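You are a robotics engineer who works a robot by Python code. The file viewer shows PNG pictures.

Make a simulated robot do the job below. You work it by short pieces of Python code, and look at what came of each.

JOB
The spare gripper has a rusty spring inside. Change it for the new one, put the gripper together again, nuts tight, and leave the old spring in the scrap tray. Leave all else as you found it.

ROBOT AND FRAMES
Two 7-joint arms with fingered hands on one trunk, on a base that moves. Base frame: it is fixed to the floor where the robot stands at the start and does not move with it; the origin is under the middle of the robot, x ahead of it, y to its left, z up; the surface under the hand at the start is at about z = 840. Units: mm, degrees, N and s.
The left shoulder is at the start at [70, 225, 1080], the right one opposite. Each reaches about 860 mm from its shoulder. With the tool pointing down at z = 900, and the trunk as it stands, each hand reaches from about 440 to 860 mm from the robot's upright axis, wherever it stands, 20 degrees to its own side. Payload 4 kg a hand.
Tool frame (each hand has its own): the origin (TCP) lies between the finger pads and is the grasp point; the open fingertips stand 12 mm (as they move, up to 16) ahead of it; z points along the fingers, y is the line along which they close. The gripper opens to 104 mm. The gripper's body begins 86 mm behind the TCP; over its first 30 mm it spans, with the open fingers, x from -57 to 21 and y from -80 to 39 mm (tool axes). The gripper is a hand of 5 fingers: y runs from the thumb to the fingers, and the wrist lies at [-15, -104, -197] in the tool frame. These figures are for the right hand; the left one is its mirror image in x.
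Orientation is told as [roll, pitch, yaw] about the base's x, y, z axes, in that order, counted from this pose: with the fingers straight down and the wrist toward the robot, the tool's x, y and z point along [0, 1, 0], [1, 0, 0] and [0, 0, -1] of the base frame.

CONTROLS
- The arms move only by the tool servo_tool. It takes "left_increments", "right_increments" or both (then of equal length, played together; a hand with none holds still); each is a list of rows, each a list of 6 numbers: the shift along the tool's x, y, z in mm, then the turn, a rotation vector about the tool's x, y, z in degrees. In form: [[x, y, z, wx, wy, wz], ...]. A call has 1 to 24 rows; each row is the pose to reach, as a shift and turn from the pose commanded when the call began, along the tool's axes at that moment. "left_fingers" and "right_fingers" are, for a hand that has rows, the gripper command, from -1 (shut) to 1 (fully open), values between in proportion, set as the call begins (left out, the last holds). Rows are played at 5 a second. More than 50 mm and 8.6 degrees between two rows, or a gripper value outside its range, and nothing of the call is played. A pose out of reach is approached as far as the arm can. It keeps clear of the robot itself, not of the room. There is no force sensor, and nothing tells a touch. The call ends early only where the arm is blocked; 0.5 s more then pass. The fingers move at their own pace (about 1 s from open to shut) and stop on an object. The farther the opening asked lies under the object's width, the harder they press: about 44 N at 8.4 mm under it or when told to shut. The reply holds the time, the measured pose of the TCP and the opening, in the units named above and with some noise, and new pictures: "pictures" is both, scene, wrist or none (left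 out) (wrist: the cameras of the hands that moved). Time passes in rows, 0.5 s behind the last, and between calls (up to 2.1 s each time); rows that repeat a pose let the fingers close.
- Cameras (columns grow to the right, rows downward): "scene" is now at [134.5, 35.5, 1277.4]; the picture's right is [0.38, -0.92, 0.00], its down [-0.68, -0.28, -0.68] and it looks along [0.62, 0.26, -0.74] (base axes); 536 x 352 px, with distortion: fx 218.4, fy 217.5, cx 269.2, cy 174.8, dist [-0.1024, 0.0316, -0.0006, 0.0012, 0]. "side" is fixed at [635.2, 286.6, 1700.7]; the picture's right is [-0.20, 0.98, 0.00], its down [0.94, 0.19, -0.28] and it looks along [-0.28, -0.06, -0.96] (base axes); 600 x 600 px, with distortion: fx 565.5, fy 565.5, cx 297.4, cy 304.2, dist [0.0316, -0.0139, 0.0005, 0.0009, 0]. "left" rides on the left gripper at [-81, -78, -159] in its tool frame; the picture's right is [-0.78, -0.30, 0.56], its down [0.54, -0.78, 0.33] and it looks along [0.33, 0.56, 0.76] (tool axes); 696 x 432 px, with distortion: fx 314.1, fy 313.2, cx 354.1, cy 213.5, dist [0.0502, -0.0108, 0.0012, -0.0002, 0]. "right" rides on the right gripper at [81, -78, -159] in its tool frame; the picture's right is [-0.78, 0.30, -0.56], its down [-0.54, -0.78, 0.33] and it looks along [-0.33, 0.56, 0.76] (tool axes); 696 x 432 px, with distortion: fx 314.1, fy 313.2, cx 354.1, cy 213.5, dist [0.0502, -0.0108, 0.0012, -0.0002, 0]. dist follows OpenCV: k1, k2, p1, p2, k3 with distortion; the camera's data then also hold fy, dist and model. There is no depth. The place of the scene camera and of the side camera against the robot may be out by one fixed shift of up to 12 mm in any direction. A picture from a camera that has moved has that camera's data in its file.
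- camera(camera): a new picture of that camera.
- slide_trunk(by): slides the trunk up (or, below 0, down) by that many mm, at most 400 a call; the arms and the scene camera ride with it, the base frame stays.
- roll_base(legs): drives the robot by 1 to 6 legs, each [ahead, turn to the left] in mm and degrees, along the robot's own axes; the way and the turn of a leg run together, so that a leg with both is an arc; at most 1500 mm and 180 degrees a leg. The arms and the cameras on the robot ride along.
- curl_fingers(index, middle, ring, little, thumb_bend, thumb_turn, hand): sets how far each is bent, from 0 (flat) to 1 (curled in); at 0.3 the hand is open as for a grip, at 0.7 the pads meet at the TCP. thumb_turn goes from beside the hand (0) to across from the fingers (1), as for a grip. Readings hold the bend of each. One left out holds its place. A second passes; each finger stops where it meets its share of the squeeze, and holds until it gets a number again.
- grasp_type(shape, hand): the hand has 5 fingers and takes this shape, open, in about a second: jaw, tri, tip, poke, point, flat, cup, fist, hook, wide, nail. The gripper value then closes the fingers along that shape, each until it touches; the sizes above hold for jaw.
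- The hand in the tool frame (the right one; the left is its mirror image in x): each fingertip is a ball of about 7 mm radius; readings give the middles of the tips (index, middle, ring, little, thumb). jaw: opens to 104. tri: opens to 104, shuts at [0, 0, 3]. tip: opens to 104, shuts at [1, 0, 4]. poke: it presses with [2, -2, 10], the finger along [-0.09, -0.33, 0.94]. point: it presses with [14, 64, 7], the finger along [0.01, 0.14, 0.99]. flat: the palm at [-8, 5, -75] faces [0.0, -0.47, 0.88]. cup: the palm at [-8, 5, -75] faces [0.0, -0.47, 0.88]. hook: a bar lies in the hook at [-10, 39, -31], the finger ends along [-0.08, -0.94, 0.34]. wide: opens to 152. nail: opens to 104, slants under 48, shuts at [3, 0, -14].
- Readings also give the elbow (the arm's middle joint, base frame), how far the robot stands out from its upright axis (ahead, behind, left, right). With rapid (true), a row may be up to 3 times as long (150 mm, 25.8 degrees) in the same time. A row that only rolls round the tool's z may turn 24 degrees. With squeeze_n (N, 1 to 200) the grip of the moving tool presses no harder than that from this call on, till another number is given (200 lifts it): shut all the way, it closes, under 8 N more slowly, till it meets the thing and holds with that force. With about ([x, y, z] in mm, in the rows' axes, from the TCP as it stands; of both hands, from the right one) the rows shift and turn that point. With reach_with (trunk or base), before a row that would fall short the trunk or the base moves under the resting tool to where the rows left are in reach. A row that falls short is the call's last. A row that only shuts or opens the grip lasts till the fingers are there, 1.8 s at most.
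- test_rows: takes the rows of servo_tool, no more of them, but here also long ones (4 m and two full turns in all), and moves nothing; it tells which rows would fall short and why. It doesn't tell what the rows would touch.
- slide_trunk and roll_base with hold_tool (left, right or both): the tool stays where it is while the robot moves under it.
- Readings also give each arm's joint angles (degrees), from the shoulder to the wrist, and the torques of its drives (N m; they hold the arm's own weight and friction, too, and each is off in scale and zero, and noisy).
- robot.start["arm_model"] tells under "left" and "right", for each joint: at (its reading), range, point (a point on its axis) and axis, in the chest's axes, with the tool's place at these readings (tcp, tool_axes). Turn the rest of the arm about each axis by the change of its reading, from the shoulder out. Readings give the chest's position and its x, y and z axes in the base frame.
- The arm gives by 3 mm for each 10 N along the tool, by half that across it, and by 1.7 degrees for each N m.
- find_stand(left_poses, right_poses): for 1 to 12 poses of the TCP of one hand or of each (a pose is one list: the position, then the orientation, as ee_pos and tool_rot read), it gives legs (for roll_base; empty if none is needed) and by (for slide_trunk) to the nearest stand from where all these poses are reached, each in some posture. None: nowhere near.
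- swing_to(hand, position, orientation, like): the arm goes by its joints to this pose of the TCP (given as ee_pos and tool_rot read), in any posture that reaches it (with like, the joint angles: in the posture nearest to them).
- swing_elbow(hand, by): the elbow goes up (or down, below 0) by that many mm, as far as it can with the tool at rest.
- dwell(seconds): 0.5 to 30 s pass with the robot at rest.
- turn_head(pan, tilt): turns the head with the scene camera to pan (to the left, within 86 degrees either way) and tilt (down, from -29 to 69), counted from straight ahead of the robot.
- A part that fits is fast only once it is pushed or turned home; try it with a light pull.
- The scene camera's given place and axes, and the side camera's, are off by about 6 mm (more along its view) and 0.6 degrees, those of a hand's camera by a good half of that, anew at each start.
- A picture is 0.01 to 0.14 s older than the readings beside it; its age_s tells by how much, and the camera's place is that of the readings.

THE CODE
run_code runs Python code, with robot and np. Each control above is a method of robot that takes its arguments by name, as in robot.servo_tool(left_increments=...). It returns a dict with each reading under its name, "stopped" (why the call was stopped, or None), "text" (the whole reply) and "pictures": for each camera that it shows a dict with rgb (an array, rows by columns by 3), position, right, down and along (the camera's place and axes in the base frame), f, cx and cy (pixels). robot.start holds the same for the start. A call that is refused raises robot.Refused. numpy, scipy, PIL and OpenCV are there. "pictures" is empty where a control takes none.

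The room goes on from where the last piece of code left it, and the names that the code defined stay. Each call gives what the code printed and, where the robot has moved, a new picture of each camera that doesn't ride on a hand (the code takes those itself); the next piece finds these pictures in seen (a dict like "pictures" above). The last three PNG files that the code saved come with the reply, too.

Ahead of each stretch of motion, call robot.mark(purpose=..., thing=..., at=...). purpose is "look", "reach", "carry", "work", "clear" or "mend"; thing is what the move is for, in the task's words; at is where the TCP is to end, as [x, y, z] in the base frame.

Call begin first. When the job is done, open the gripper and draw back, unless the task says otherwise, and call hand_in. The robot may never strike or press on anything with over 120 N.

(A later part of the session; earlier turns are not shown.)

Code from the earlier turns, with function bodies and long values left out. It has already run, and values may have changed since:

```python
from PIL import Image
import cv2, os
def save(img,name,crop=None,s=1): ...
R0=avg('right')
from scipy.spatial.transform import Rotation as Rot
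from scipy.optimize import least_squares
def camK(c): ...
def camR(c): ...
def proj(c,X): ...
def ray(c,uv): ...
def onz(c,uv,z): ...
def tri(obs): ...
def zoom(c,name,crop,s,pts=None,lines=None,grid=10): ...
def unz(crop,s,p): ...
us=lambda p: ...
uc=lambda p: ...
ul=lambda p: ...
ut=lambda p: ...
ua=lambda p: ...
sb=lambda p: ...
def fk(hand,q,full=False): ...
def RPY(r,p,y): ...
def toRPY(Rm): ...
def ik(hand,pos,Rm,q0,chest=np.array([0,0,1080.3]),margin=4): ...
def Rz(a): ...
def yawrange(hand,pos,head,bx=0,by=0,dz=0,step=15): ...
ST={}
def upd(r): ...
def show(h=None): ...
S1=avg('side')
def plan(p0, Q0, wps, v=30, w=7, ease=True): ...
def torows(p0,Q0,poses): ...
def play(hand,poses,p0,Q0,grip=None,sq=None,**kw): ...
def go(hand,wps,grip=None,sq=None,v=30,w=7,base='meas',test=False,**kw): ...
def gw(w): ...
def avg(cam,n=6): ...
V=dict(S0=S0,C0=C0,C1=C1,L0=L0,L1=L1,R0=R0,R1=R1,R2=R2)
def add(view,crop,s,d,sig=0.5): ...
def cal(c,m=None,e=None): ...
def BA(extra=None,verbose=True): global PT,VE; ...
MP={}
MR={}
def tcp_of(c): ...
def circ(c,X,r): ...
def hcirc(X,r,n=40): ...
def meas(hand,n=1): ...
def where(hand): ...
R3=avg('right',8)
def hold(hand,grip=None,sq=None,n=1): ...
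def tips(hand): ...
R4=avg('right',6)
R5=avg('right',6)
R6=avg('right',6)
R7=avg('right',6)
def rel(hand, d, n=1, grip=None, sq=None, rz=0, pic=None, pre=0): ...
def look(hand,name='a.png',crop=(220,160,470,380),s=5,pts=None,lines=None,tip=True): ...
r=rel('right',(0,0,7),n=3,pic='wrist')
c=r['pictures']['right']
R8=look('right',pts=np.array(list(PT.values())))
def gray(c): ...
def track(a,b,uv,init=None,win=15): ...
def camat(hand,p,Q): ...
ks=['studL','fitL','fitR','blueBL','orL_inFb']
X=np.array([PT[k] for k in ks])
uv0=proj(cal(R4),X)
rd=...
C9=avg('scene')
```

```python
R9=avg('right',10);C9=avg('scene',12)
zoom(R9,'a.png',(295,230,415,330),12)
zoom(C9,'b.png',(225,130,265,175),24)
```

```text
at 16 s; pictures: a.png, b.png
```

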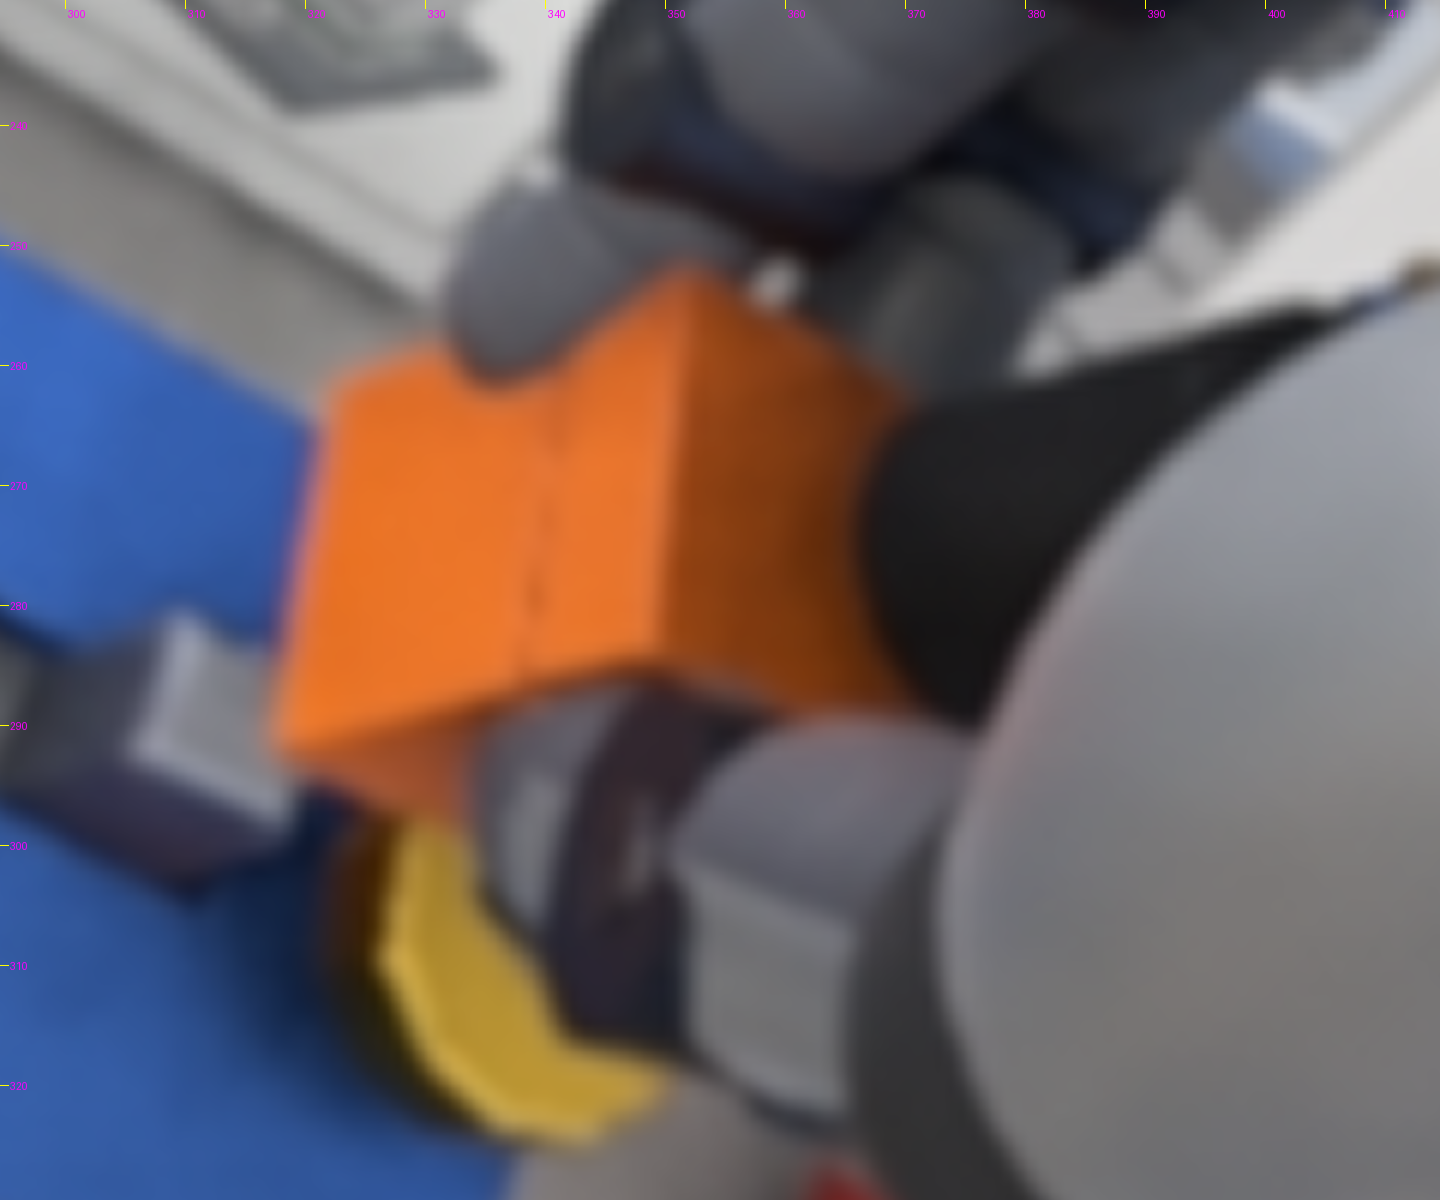

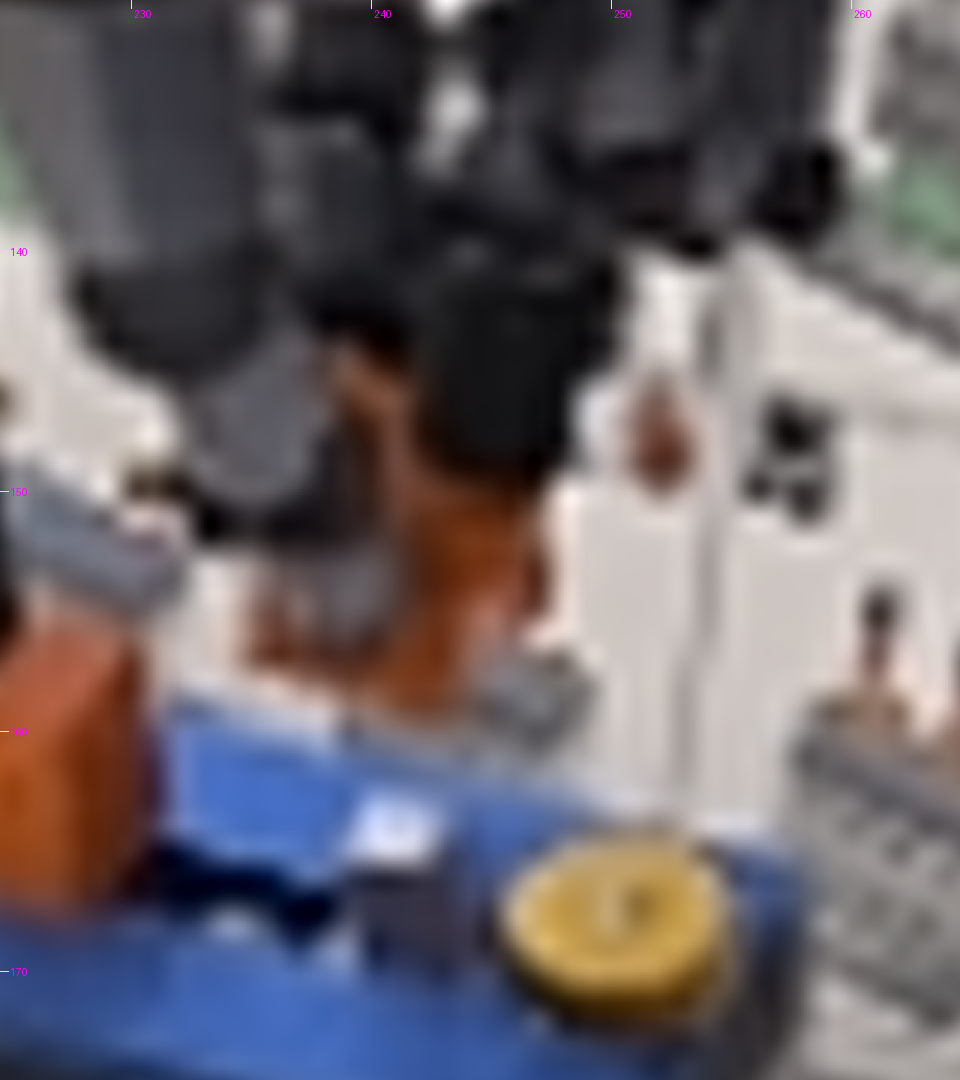

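```python
def seg_d(q,P):
    a=P[:-1];b=P[1:];ab=b-a;t=np.clip(((q-a)*ab).sum(1)/((ab*ab).sum(1)+1e-12),0,1);d=q-(a+t[:,None]*ab);i=np.argmin((d*d).sum(1))
    return np.sign(ab[i,0]*d[i,1]-ab[i,1]*d[i,0])*np.linalg.norm(d[i])
def boxl(lo,hi):
    x0,y0,z0=lo;x1,y1,z1=hi
    L=[np.array([[x0,y0,z],[x1,y0,z],[x1,y1,z],[x0,y1,z],[x0,y0,z]],float) for z in (z0,z1)]
    return L+[np.array([[x,y,z0],[x,y,z1]],float) for x in(x0,x1) for y in (y0,y1)]
def cylsil(c,A,B,r):
    ax=(B-A)/np.linalg.norm(B-A);d=A-c['position'];d=d-ax*(d@ax);D=np.linalg.norm(d);d/=D;n=np.cross(ax,d)
    s=r/D;co=np.sqrt(1-s*s)
    return [np.array([A+r*(sg*n*co-d*s),B+r*(sg*n*co-d*s)]) for sg in (1,-1)]
def fitbody(items,p0,Q0,prior=(5,20),extra=None):
    # items: (cam,kind,model,uv,sigma): kind p point, l polyline, c cylinder(A,B,r)
    def pose(x): return p0+x[:3],Rot.from_rotvec(np.radians(x[3:])).as_matrix()@Q0
    pr=np.r_[np.ones(3)*prior[0],np.ones(3)*prior[1]]
    def f(x):
        p,Q=pose(x);r=[]
        for c,k,m,uv,s in items:
            if k=='p': r+=list((proj(c,p+Q@np.array(m,float))[0]-uv)/s)
            elif k=='l': r.append(seg_d(uv,proj(c,p+np.array(m,float)@Q.T))/s)
            else:
                ds=[seg_d(uv,proj(c,L)) for L in cylsil(c,p+Q@np.array(m[0],float),p+Q@np.array(m[1],float),m[2])];r.append(min(ds,key=abs)/s)
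        if extra: r+=list(extra(p,Q))
        return np.r_[r,x/pr]
    s=least_squares(f,np.zeros(6));sd=np.sqrt(np.diag(np.linalg.inv(s.jac.T@s.jac)))
    print('res',np.round(s.fun[:-6],1),'sd',sd)
    return pose(s.x)
# orange block: local x = front->back, y = toward the inner face, z up, origin bottom middle of the body
OR=boxl((-11,-12,0),(11,12,28))+boxl((-11,-17,19),(11,-12,28))+[hcirc((0,-7.7,28),9),hcirc((0,-7.7,55.5),9)]
c=cal(R9);u=lambda p:unz((295,230),12,p);cs9=cal(C9);u2=lambda p:unz((225,130),24,p)
it=[(c,'p',(11,12,28),u((692,262)),.4),(c,'p',(-11,12,28),u((660,655)),.4),(c,'p',(11,12,0),u((335,385)),.4),(c,'p',(-11,12,0),u((268,748)),.4)]
it+=[(c,'l',[(11,12,28),(11,-17,28)],u(p),.4) for p in [(800,328),(900,395)]]+[(c,'l',[(-11,12,0),(-11,-12,0)],u(p),.6) for p in [(330,785),(390,815)]]
it+=[(c,'c',((0,-7.7,28),(0,-7.7,55.5),9),u(p),.4) for p in [(1030,375),(1300,305)]]+[(c,'l',hcirc((0,-7.7,28),9),u(p),.4) for p in [(858,540),(885,440),(880,640),(930,710)]]
p,Q=tcp_of(R9)
pb,Qb=fitbody(it,p+[0,0,-18],Rz(2))
print('block',pb,Rot.from_matrix(Qb).as_euler('xyz',degrees=True),'rel',pb-p)
W=[pb+L@Qb.T for L in OR]
zoom(c,'a.png',(295,230,415,330),10,lines=W);zoom(cs9,'b.png',(225,130,265,175),20,lines=W)
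for t in ST['right_fingertips']: print(Qb.T@(p+Q@np.array(t)-pb))
```

```text
res [ 4.6 -1.6  3.8 -0.3  1.   0.6  2.9  3.4  3.5  4.3 -0.2  0.1 -1.2  1.5 -5.3 -2.5 -5.7 -6.4] sd [0.53 0.47 1.05 0.63 0.51 0.61]
block [509.36 286.13 993.96] [14.19  7.26 12.36] rel [ -0.07  -1.23 -25.  ]
[12.29 13.33 19.01]
[12.67 -3.77 25.29]
[-20.55  -0.84  92.18]
[-22.62  -9.73  99.11]
[-14.     5.24  19.45]
at 16 s; pictures: a.png, b.png
```

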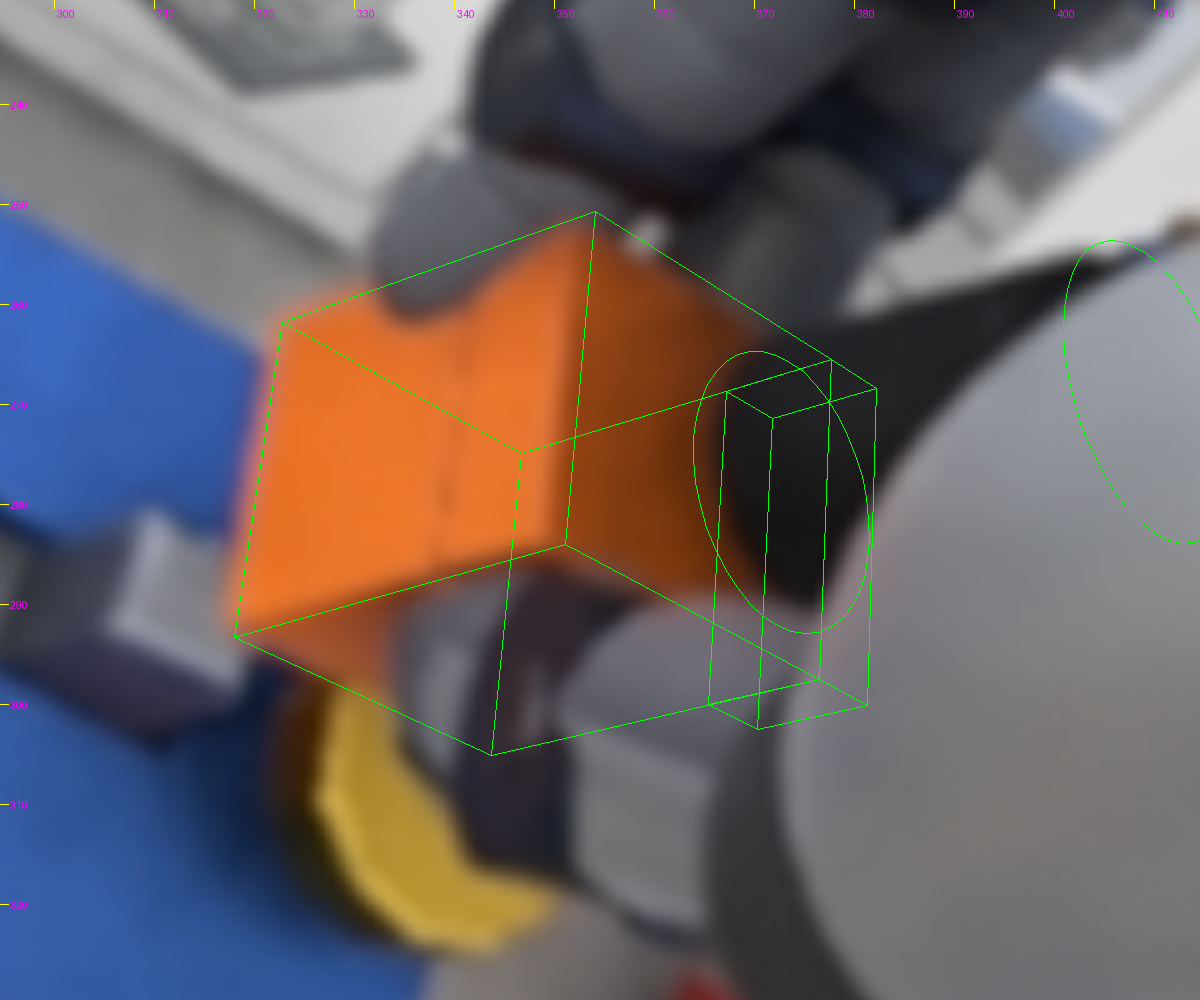

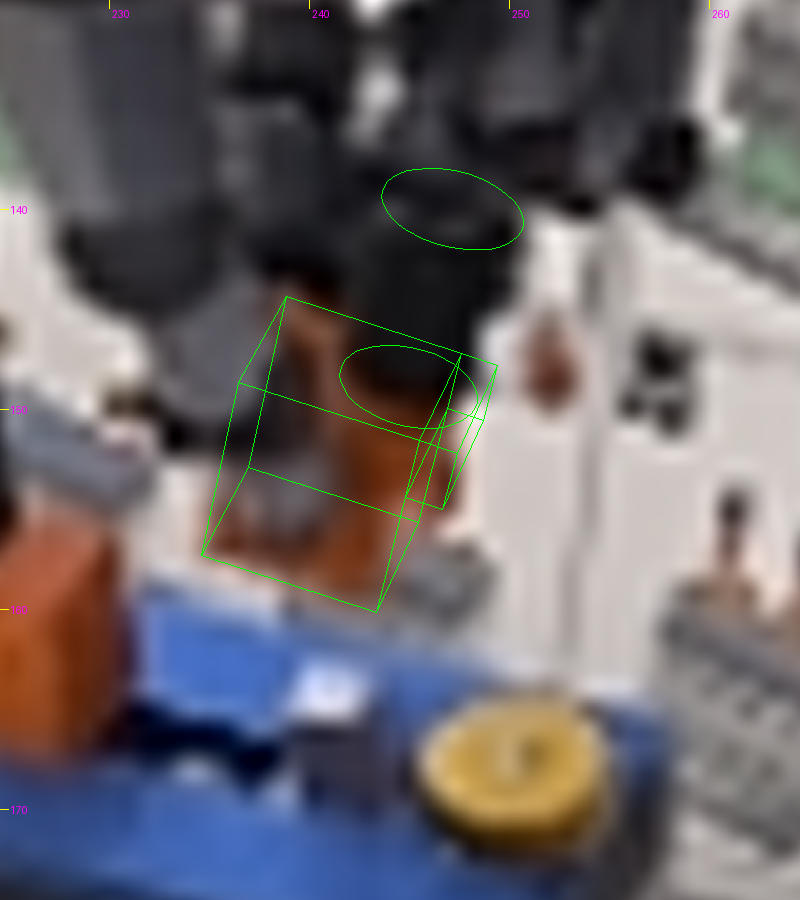

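```python
p,Q=meas('right')
Qh=Rz(8)@Qb.T@Q; print(toRPY(Qh))
INH=(Q.T@(pb-p),Q.T@Qb)
wps=[((512,240,1025),Q,40),((555,-50,897),Qh,38)]
r=go('right',wps,test=True)
if 'every row' in r['text']:
    go('right',wps); p,Q=where('right');tips('right')
    R10=avg('right',8);c=cal(R10)
    W=[p+Q@INH[0]+L@(Q@INH[1]).T for L in OR]
    zoom(c,'a.png',(295,230,415,330),10,lines=W); save(R10['rgb'],'b.png',None,2)
```

```text
[-12.62  -9.25  -0.58]
11 every row is in reach
right fingertips at the last pose, as now bent (base frame): [[572.0, -41.0, 891.0], [575.0, -58.0, 897.0], [542.0, -60.0, 964.0], [541.0, -69.0, 971.0], [548.0, -51.0, 891.0]]
right now [554.18 -47.93 896.89] [-12.73  -9.3   -0.4 ] w 10.2 reading [555.5, -47.9, 897.6] t 18.7 None
tips [[9.6, 13.1, 5.0], [-8.6, 15.9, 3.0], [-25.7, -5.1, -66.1], [-36.1, -4.7, -70.9], [-0.8, -11.0, 2.4]] w 10.2 tq [10.24, -1.84, 4.75, -0.33, -0.84, 0.61, 0.51]
at 19 s; pictures: scene, side, a.png, b.png
```

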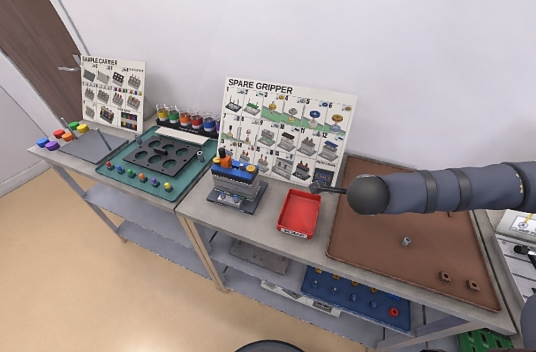

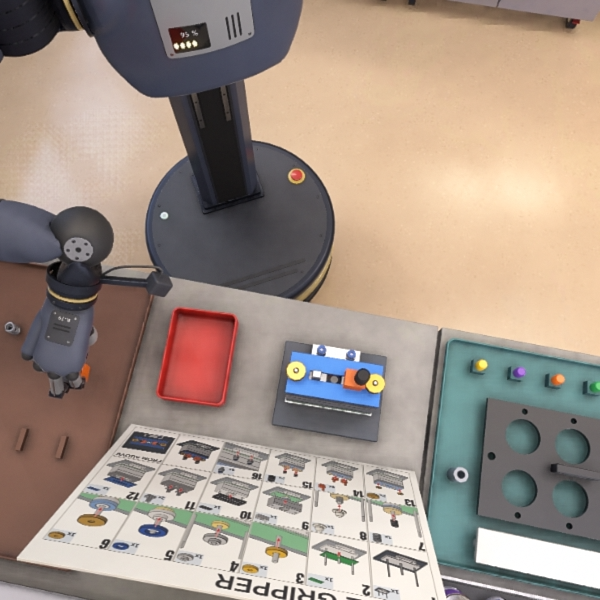

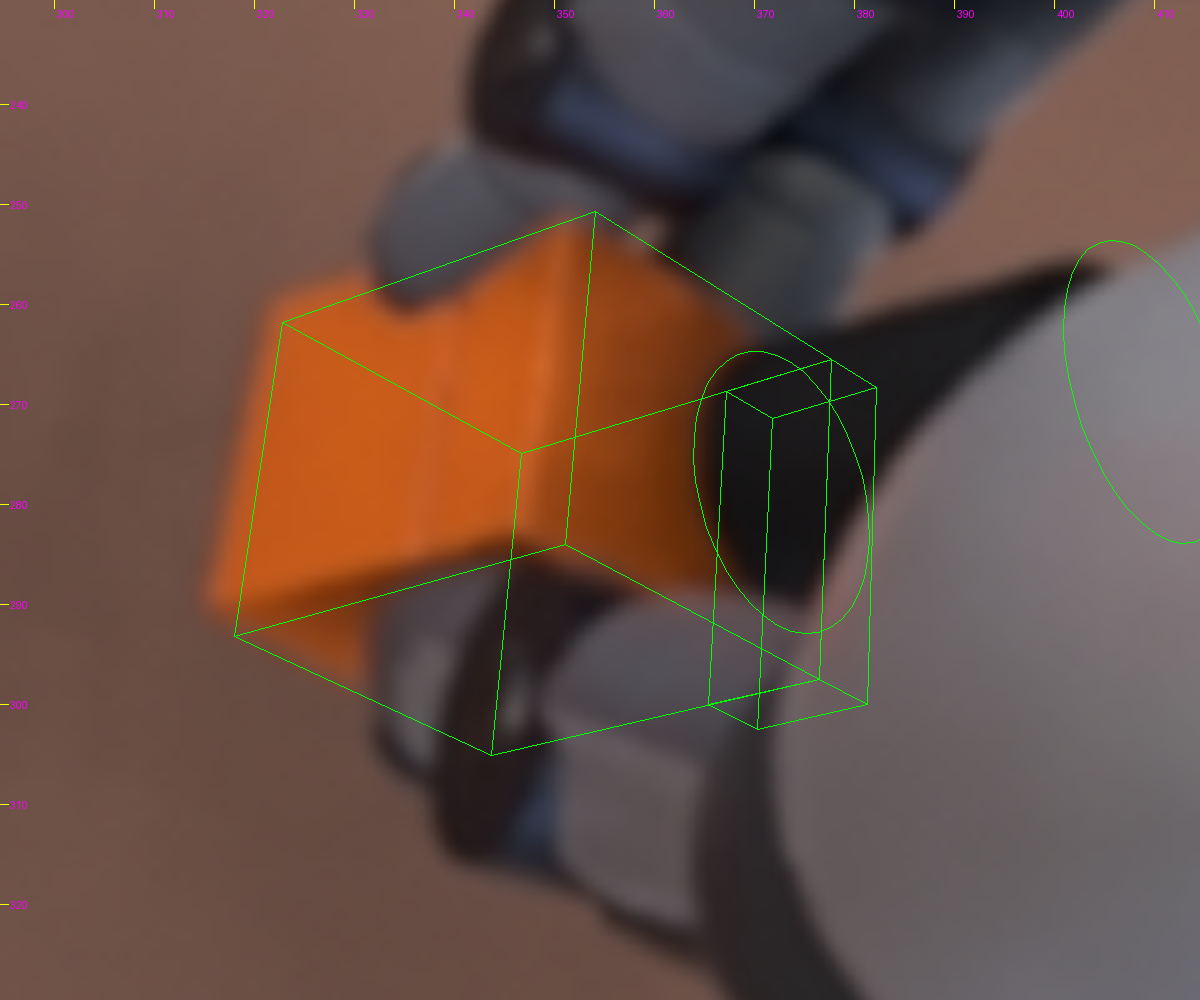

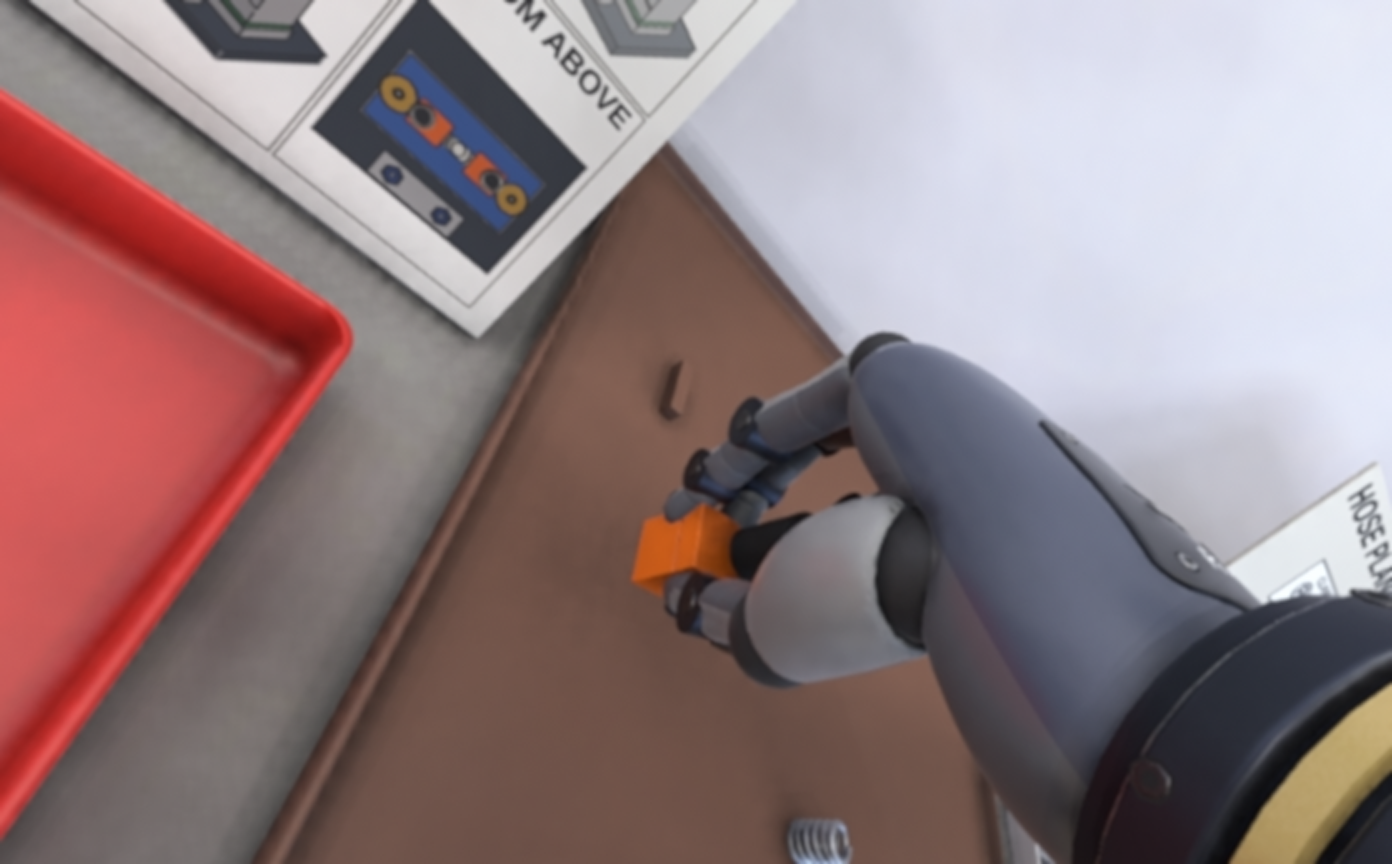

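```python
S10=avg('side',8);V['R10']=R10
a=zoom(R10,None,(215,140,365,225),8);b=zoom(R0,None,(225,235,375,320),8)
Image.fromarray(np.vstack([a,b])).save('a.png')
zoom(S1,'b.png',(0,305,150,475),7)
c=cal(R3);pbs=np.array([509.55,286.9,948.5])
zoom(c,'c.png',(280,245,390,330),12,lines=[pbs+L@Rz(2).T for L in OR])
```

```text
at 19 s; pictures: a.png, b.png, c.png
```

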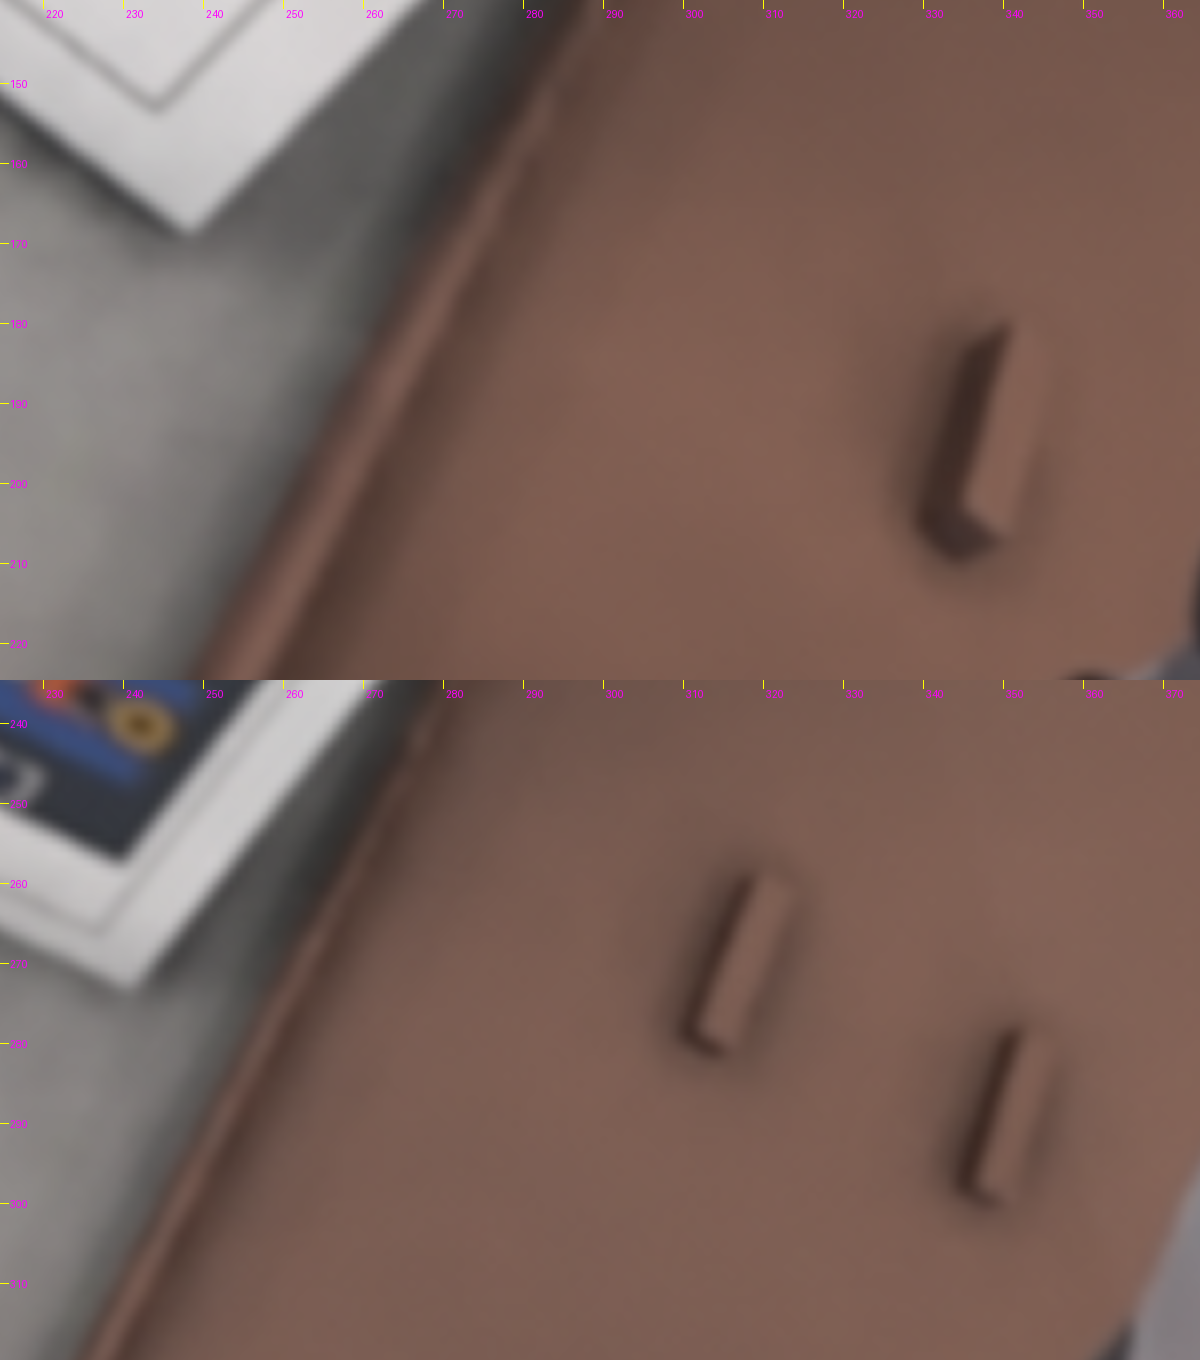

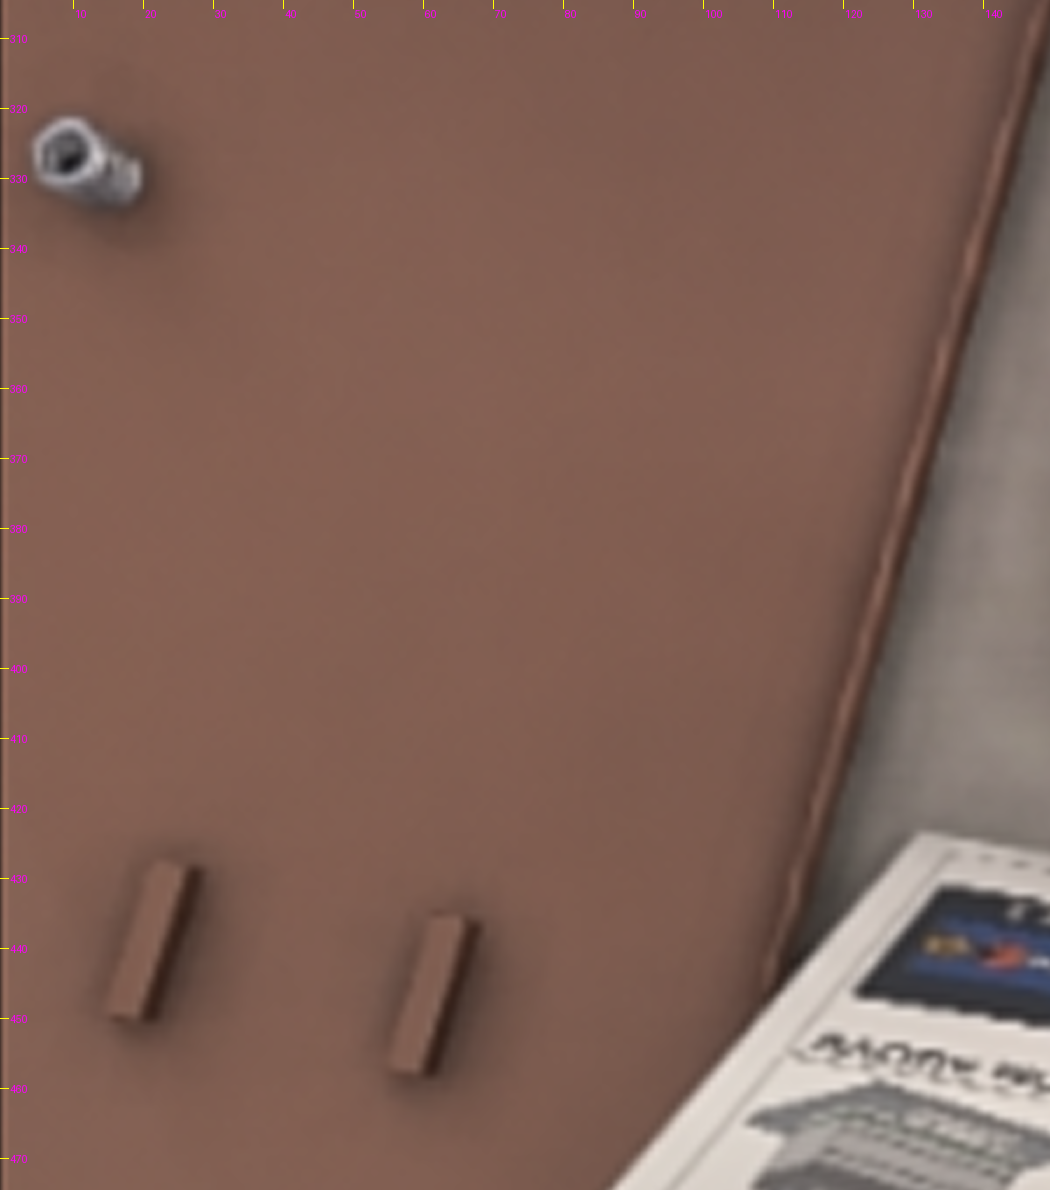

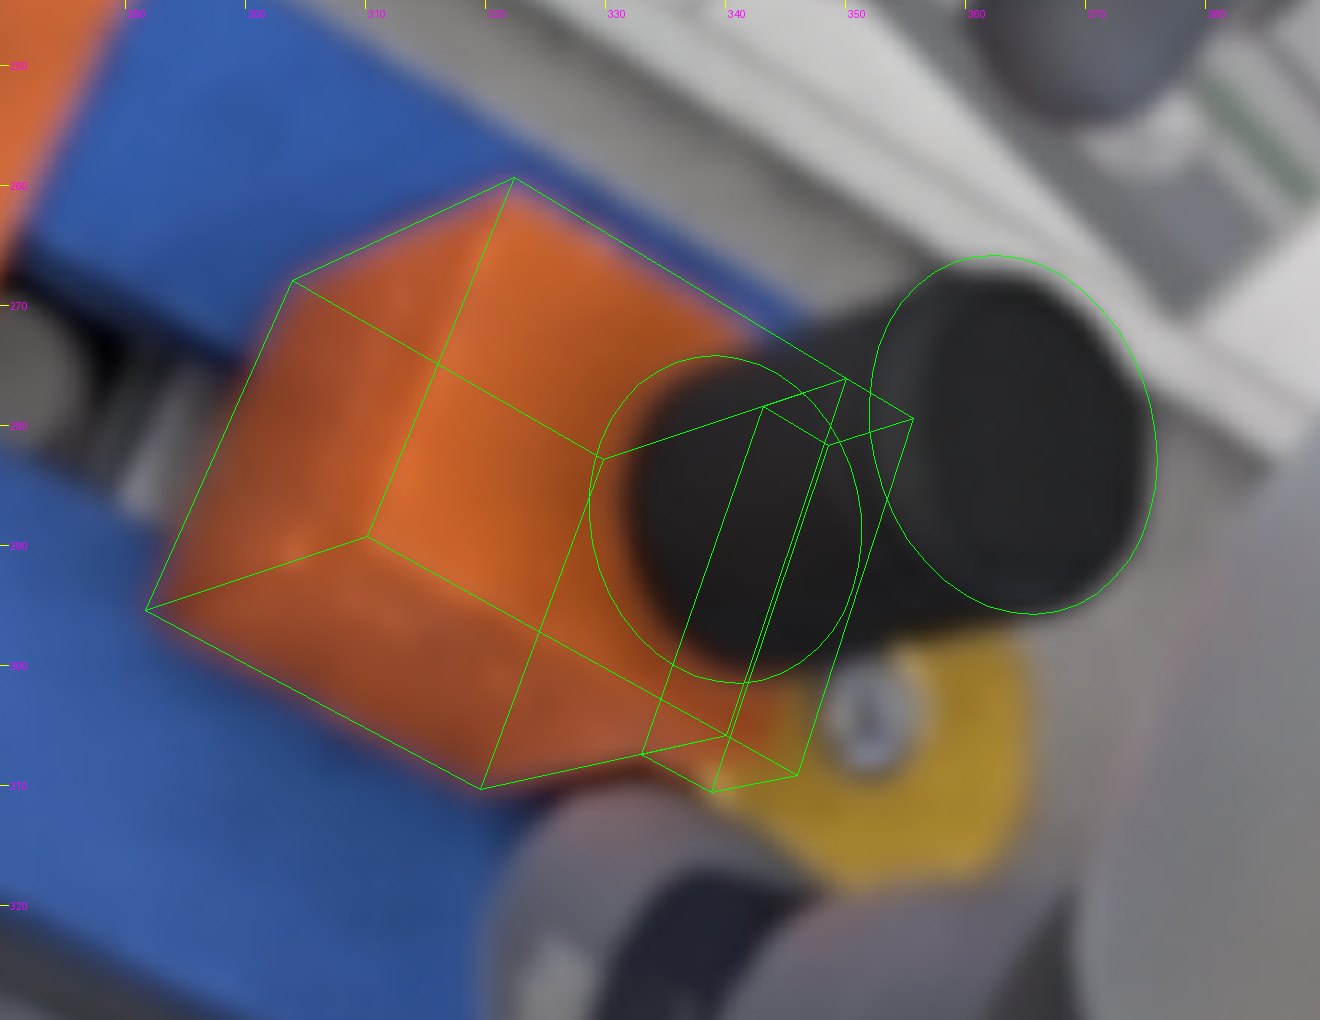

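```python
add('R10',(215,140),8,dict(postBR=(190,237),rib1_tNL=(963,503),rib1_tNR=(1003,538),rib1_tFL=(1012,322),rib1_bNL=(916,525),rib1_bNR=(955,565)))
add('R0',(225,235),8,dict(postBR=(130,313),rib1_tNL=(695,348),rib1_tFL=(757,192),rib1_bNL=(678,360),rib1_bNR=(715,380)),.6)
add('S0',(0,305),7,dict(postBR=(916,830),rib1_tNL=(463,917),rib1_tNR=(430,912),rib1_tFL=(424,1075),rib1_bNL=(480,923)),.5)
BA()
for k in PT:
    if k[:3] in('rib','pos','stu','bas','blu'): print(k,PT[k])
CAPC=(0,-8.2,29.5);CAPT=(0,-8.2,55.5)
OR=boxl((-11,-12,0),(11,12,28))+boxl((-11,-16.5,19),(11,-12,28))+[hcirc(CAPC,8.5),hcirc(CAPT,8.5)]
c=cal(R10);u=lambda p:unz((295,230),10,p)
it=[(c,'p',(11,12,28),u((574,208)),.4),(c,'p',(-11,12,28),u((522,535)),.5),(c,'p',(11,12,0),u((274,300)),.4),(c,'p',(-11,12,0),u((203,607)),.4)]
it+=[(c,'l',[(11,12,28),(11,-17,28)],u(p),.4) for p in [(690,288),(745,330)]]+[(c,'l',[(-11,12,0),(-11,-12,0)],u(p),.6) for p in [(280,643),(350,680)]]
it+=[(c,'c',(CAPC,CAPT,8.5),u(p),.4) for p in [(880,313),(1080,262)]]+[(c,'l',hcirc(CAPC,8.5),u(p),.4) for p in [(703,450),(735,360),(720,530),(760,585)]]
p,Q=tcp_of(R10)
pb,Qb=fitbody(it,p+Q@INH[0],Q@INH[1])
print('block',pb,Rot.from_matrix(Qb).as_euler('xyz',degrees=True),'rel',pb-p)
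for t in ST['right_fingertips']: print(Qb.T@(p+Q@np.array(t)-pb))
zoom(c,'a.png',(295,230,415,330),8,lines=[pb+L@Qb.T for L in OR])
zoom(cal(S10),'b.png',(45,335,125,410),10,lines=[pb+L@Qb.T for L in OR])
```

```text
side [-1.94  9.02  0.82  0.58  0.15  0.13] sd [2.67 3.2  2.2  0.23 0.18 0.15]
scene [ 5.46 -1.9  -9.05 -0.11  0.17 -0.18] sd [3.85 3.99 4.37 0.37 0.36 0.32]
left [ 3.13 -2.55 -0.01 -0.01  0.64 -0.06] sd [1.5  1.6  1.79 0.17 0.18 0.17]
right [-0.96 -2.67 -3.21  0.27  0.15  0.16] sd [1.35 1.27 1.62 0.16 0.13 0.15]
{'S0': 0.21, 'C0': 0.45, 'L0': 0.2, 'R0': 0.24, 'R1': 0.29, 'R2': 0.26, 'R3': 0.31, 'R10': 0.15}
sd studL [1.21 1.2  2.09]
studL [507.05 363.26 965.73]
studR [510.32 259.05 965.72]
blueFL [478.57 372.02 949.35]
blueFR [483.33 247.92 949.41]
blueBL [534.76 374.2  949.43]
blueBR [538.83 249.96 949.45]
baseFL [441.98 386.15 850.35]
baseFR [447.89 231.22 850.31]
baseBL [569.78 390.67 850.39]
baseBR [574.99 235.39 850.36]
postBR [613.08  29.77 841.65]
rib1_tNL [648.56 -54.72 848.83]
rib1_tNR [648.81 -61.89 848.69]
rib1_tFL [679.91 -54.08 848.08]
rib1_bNL [648.8  -54.75 841.03]
rib1_bNR [649.42 -62.78 839.82]
res [ 0.8 -1.   2.4 -1.1 -0.8  1.   2.   0.9  1.9  3.  -0.4 -0.1 -1.   0.1 -1.9 -0.4 -2.3 -3.4] sd [0.67 0.68 0.87 0.65 0.52 0.69]
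block [560.23 -54.48 871.61] [ 0.11 -1.5   6.74] rel [  6.06  -6.54 -25.28]
[10.26 13.7  20.2 ]
[10.05 -3.69 26.58]
[-20.35  -0.99  94.24]
[-22.03  -9.9  101.25]
[-15.27   7.26  21.76]
at 19 s; pictures: a.png, b.png
```

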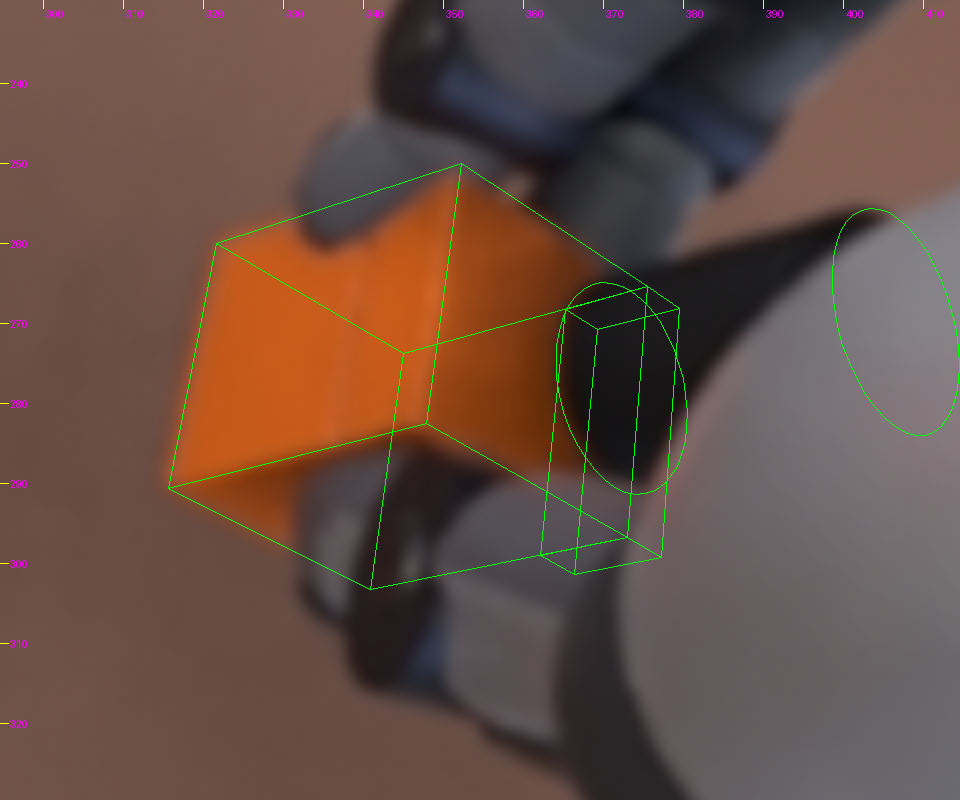

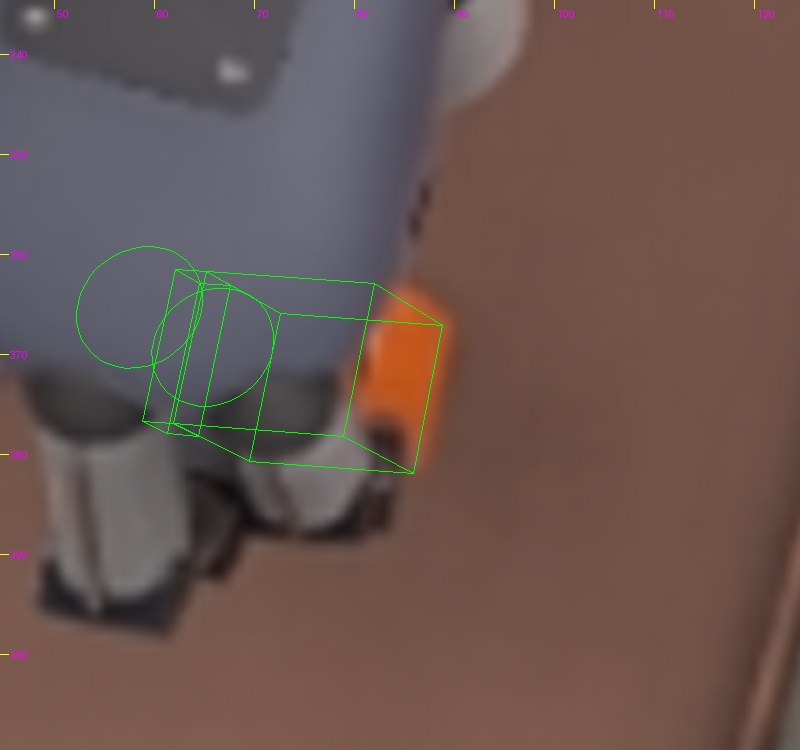

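```python
p,Q=meas('right')
go('right',[(p+[0,0,-26],Q,13),(p+[0,0,-35],Q,3)]); where('right');tips('right')
R11=avg('right',6)
a=zoom(R10,None,(295,230,415,330),6);b=zoom(R11,None,(295,230,415,330),6)
Image.fromarray(np.hstack([a,b])).save('a.png')
```

```text
right now [557.32 -48.18 862.9 ] [-12.64  -9.52  -0.49] w 10.2 reading [558.3, -47.8, 864.2] t 20.0 None
tips [[9.6, 13.1, 5.0], [-8.5, 17.1, 3.0], [-25.7, -5.1, -66.1], [-36.1, -4.7, -70.9], [-2.0, -10.1, 3.4]] w 10.2 tq [7.87, -1.59, 3.14, 0.21, -0.06, -0.15, 0.5]
at 20 s; pictures: scene, side, a.png
```

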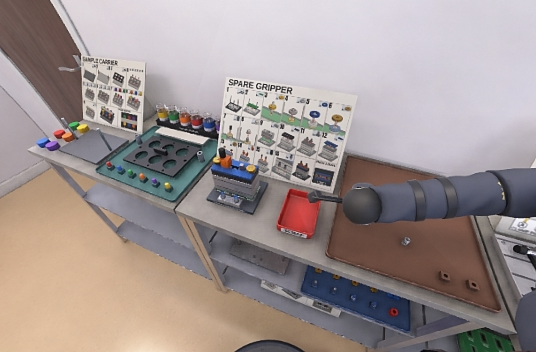

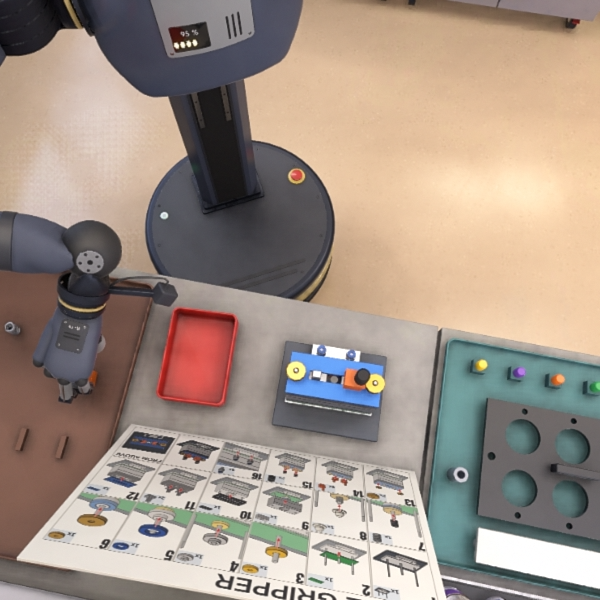

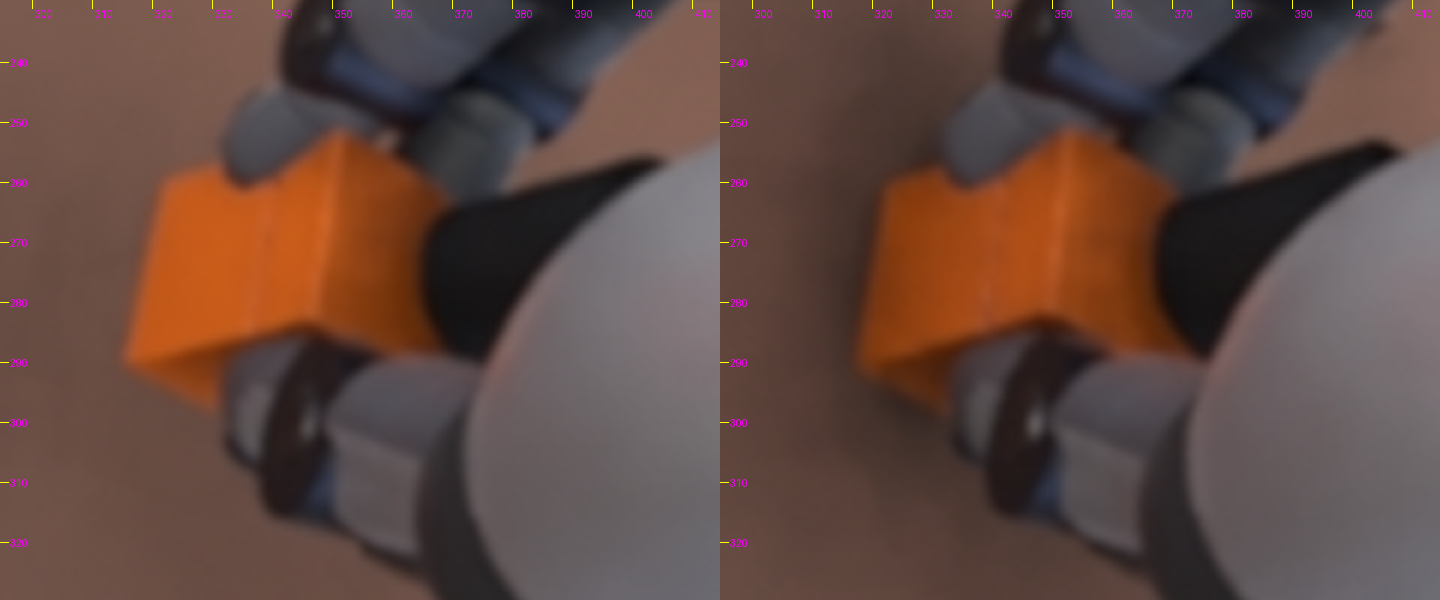

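```python
robot.mark(purpose='clear',thing='right orange finger',at=[550,-40,935])
hold('right',gw(48)); tips('right')
R12=avg('right',6)
p,Q=meas('right')
go('right',[(p+[-3,3,20],Q,10),(p+[-6,6,72],RPY(0,0,2),26)]); where('right')
R13=avg('right',6)
a=zoom(R12,None,(255,200,415,360),5);b=zoom(R13,None,(255,200,415,360),5)
Image.fromarray(np.hstack([a,b])).save('a.png')
S13=avg('side',8);zoom(S13,'b.png',(275,340,395,420),11)
```

```text
tips [[8.7, 30.9, 4.2], [-8.6, 30.3, 4.3], [-25.2, -7.0, -51.8], [-37.2, -7.9, -62.5], [0.9, -32.3, 2.6]] w 48.5 tq [7.46, -1.39, 2.46, -0.28, 0.0, -0.44, 0.55]
right now [551.94 -39.61 934.32] [ 0.12 -0.14  1.77] w 47.4 reading [552.7, -39.4, 933.7] t 24.4 None
at 24 s; pictures: scene, side, a.png, b.png
```

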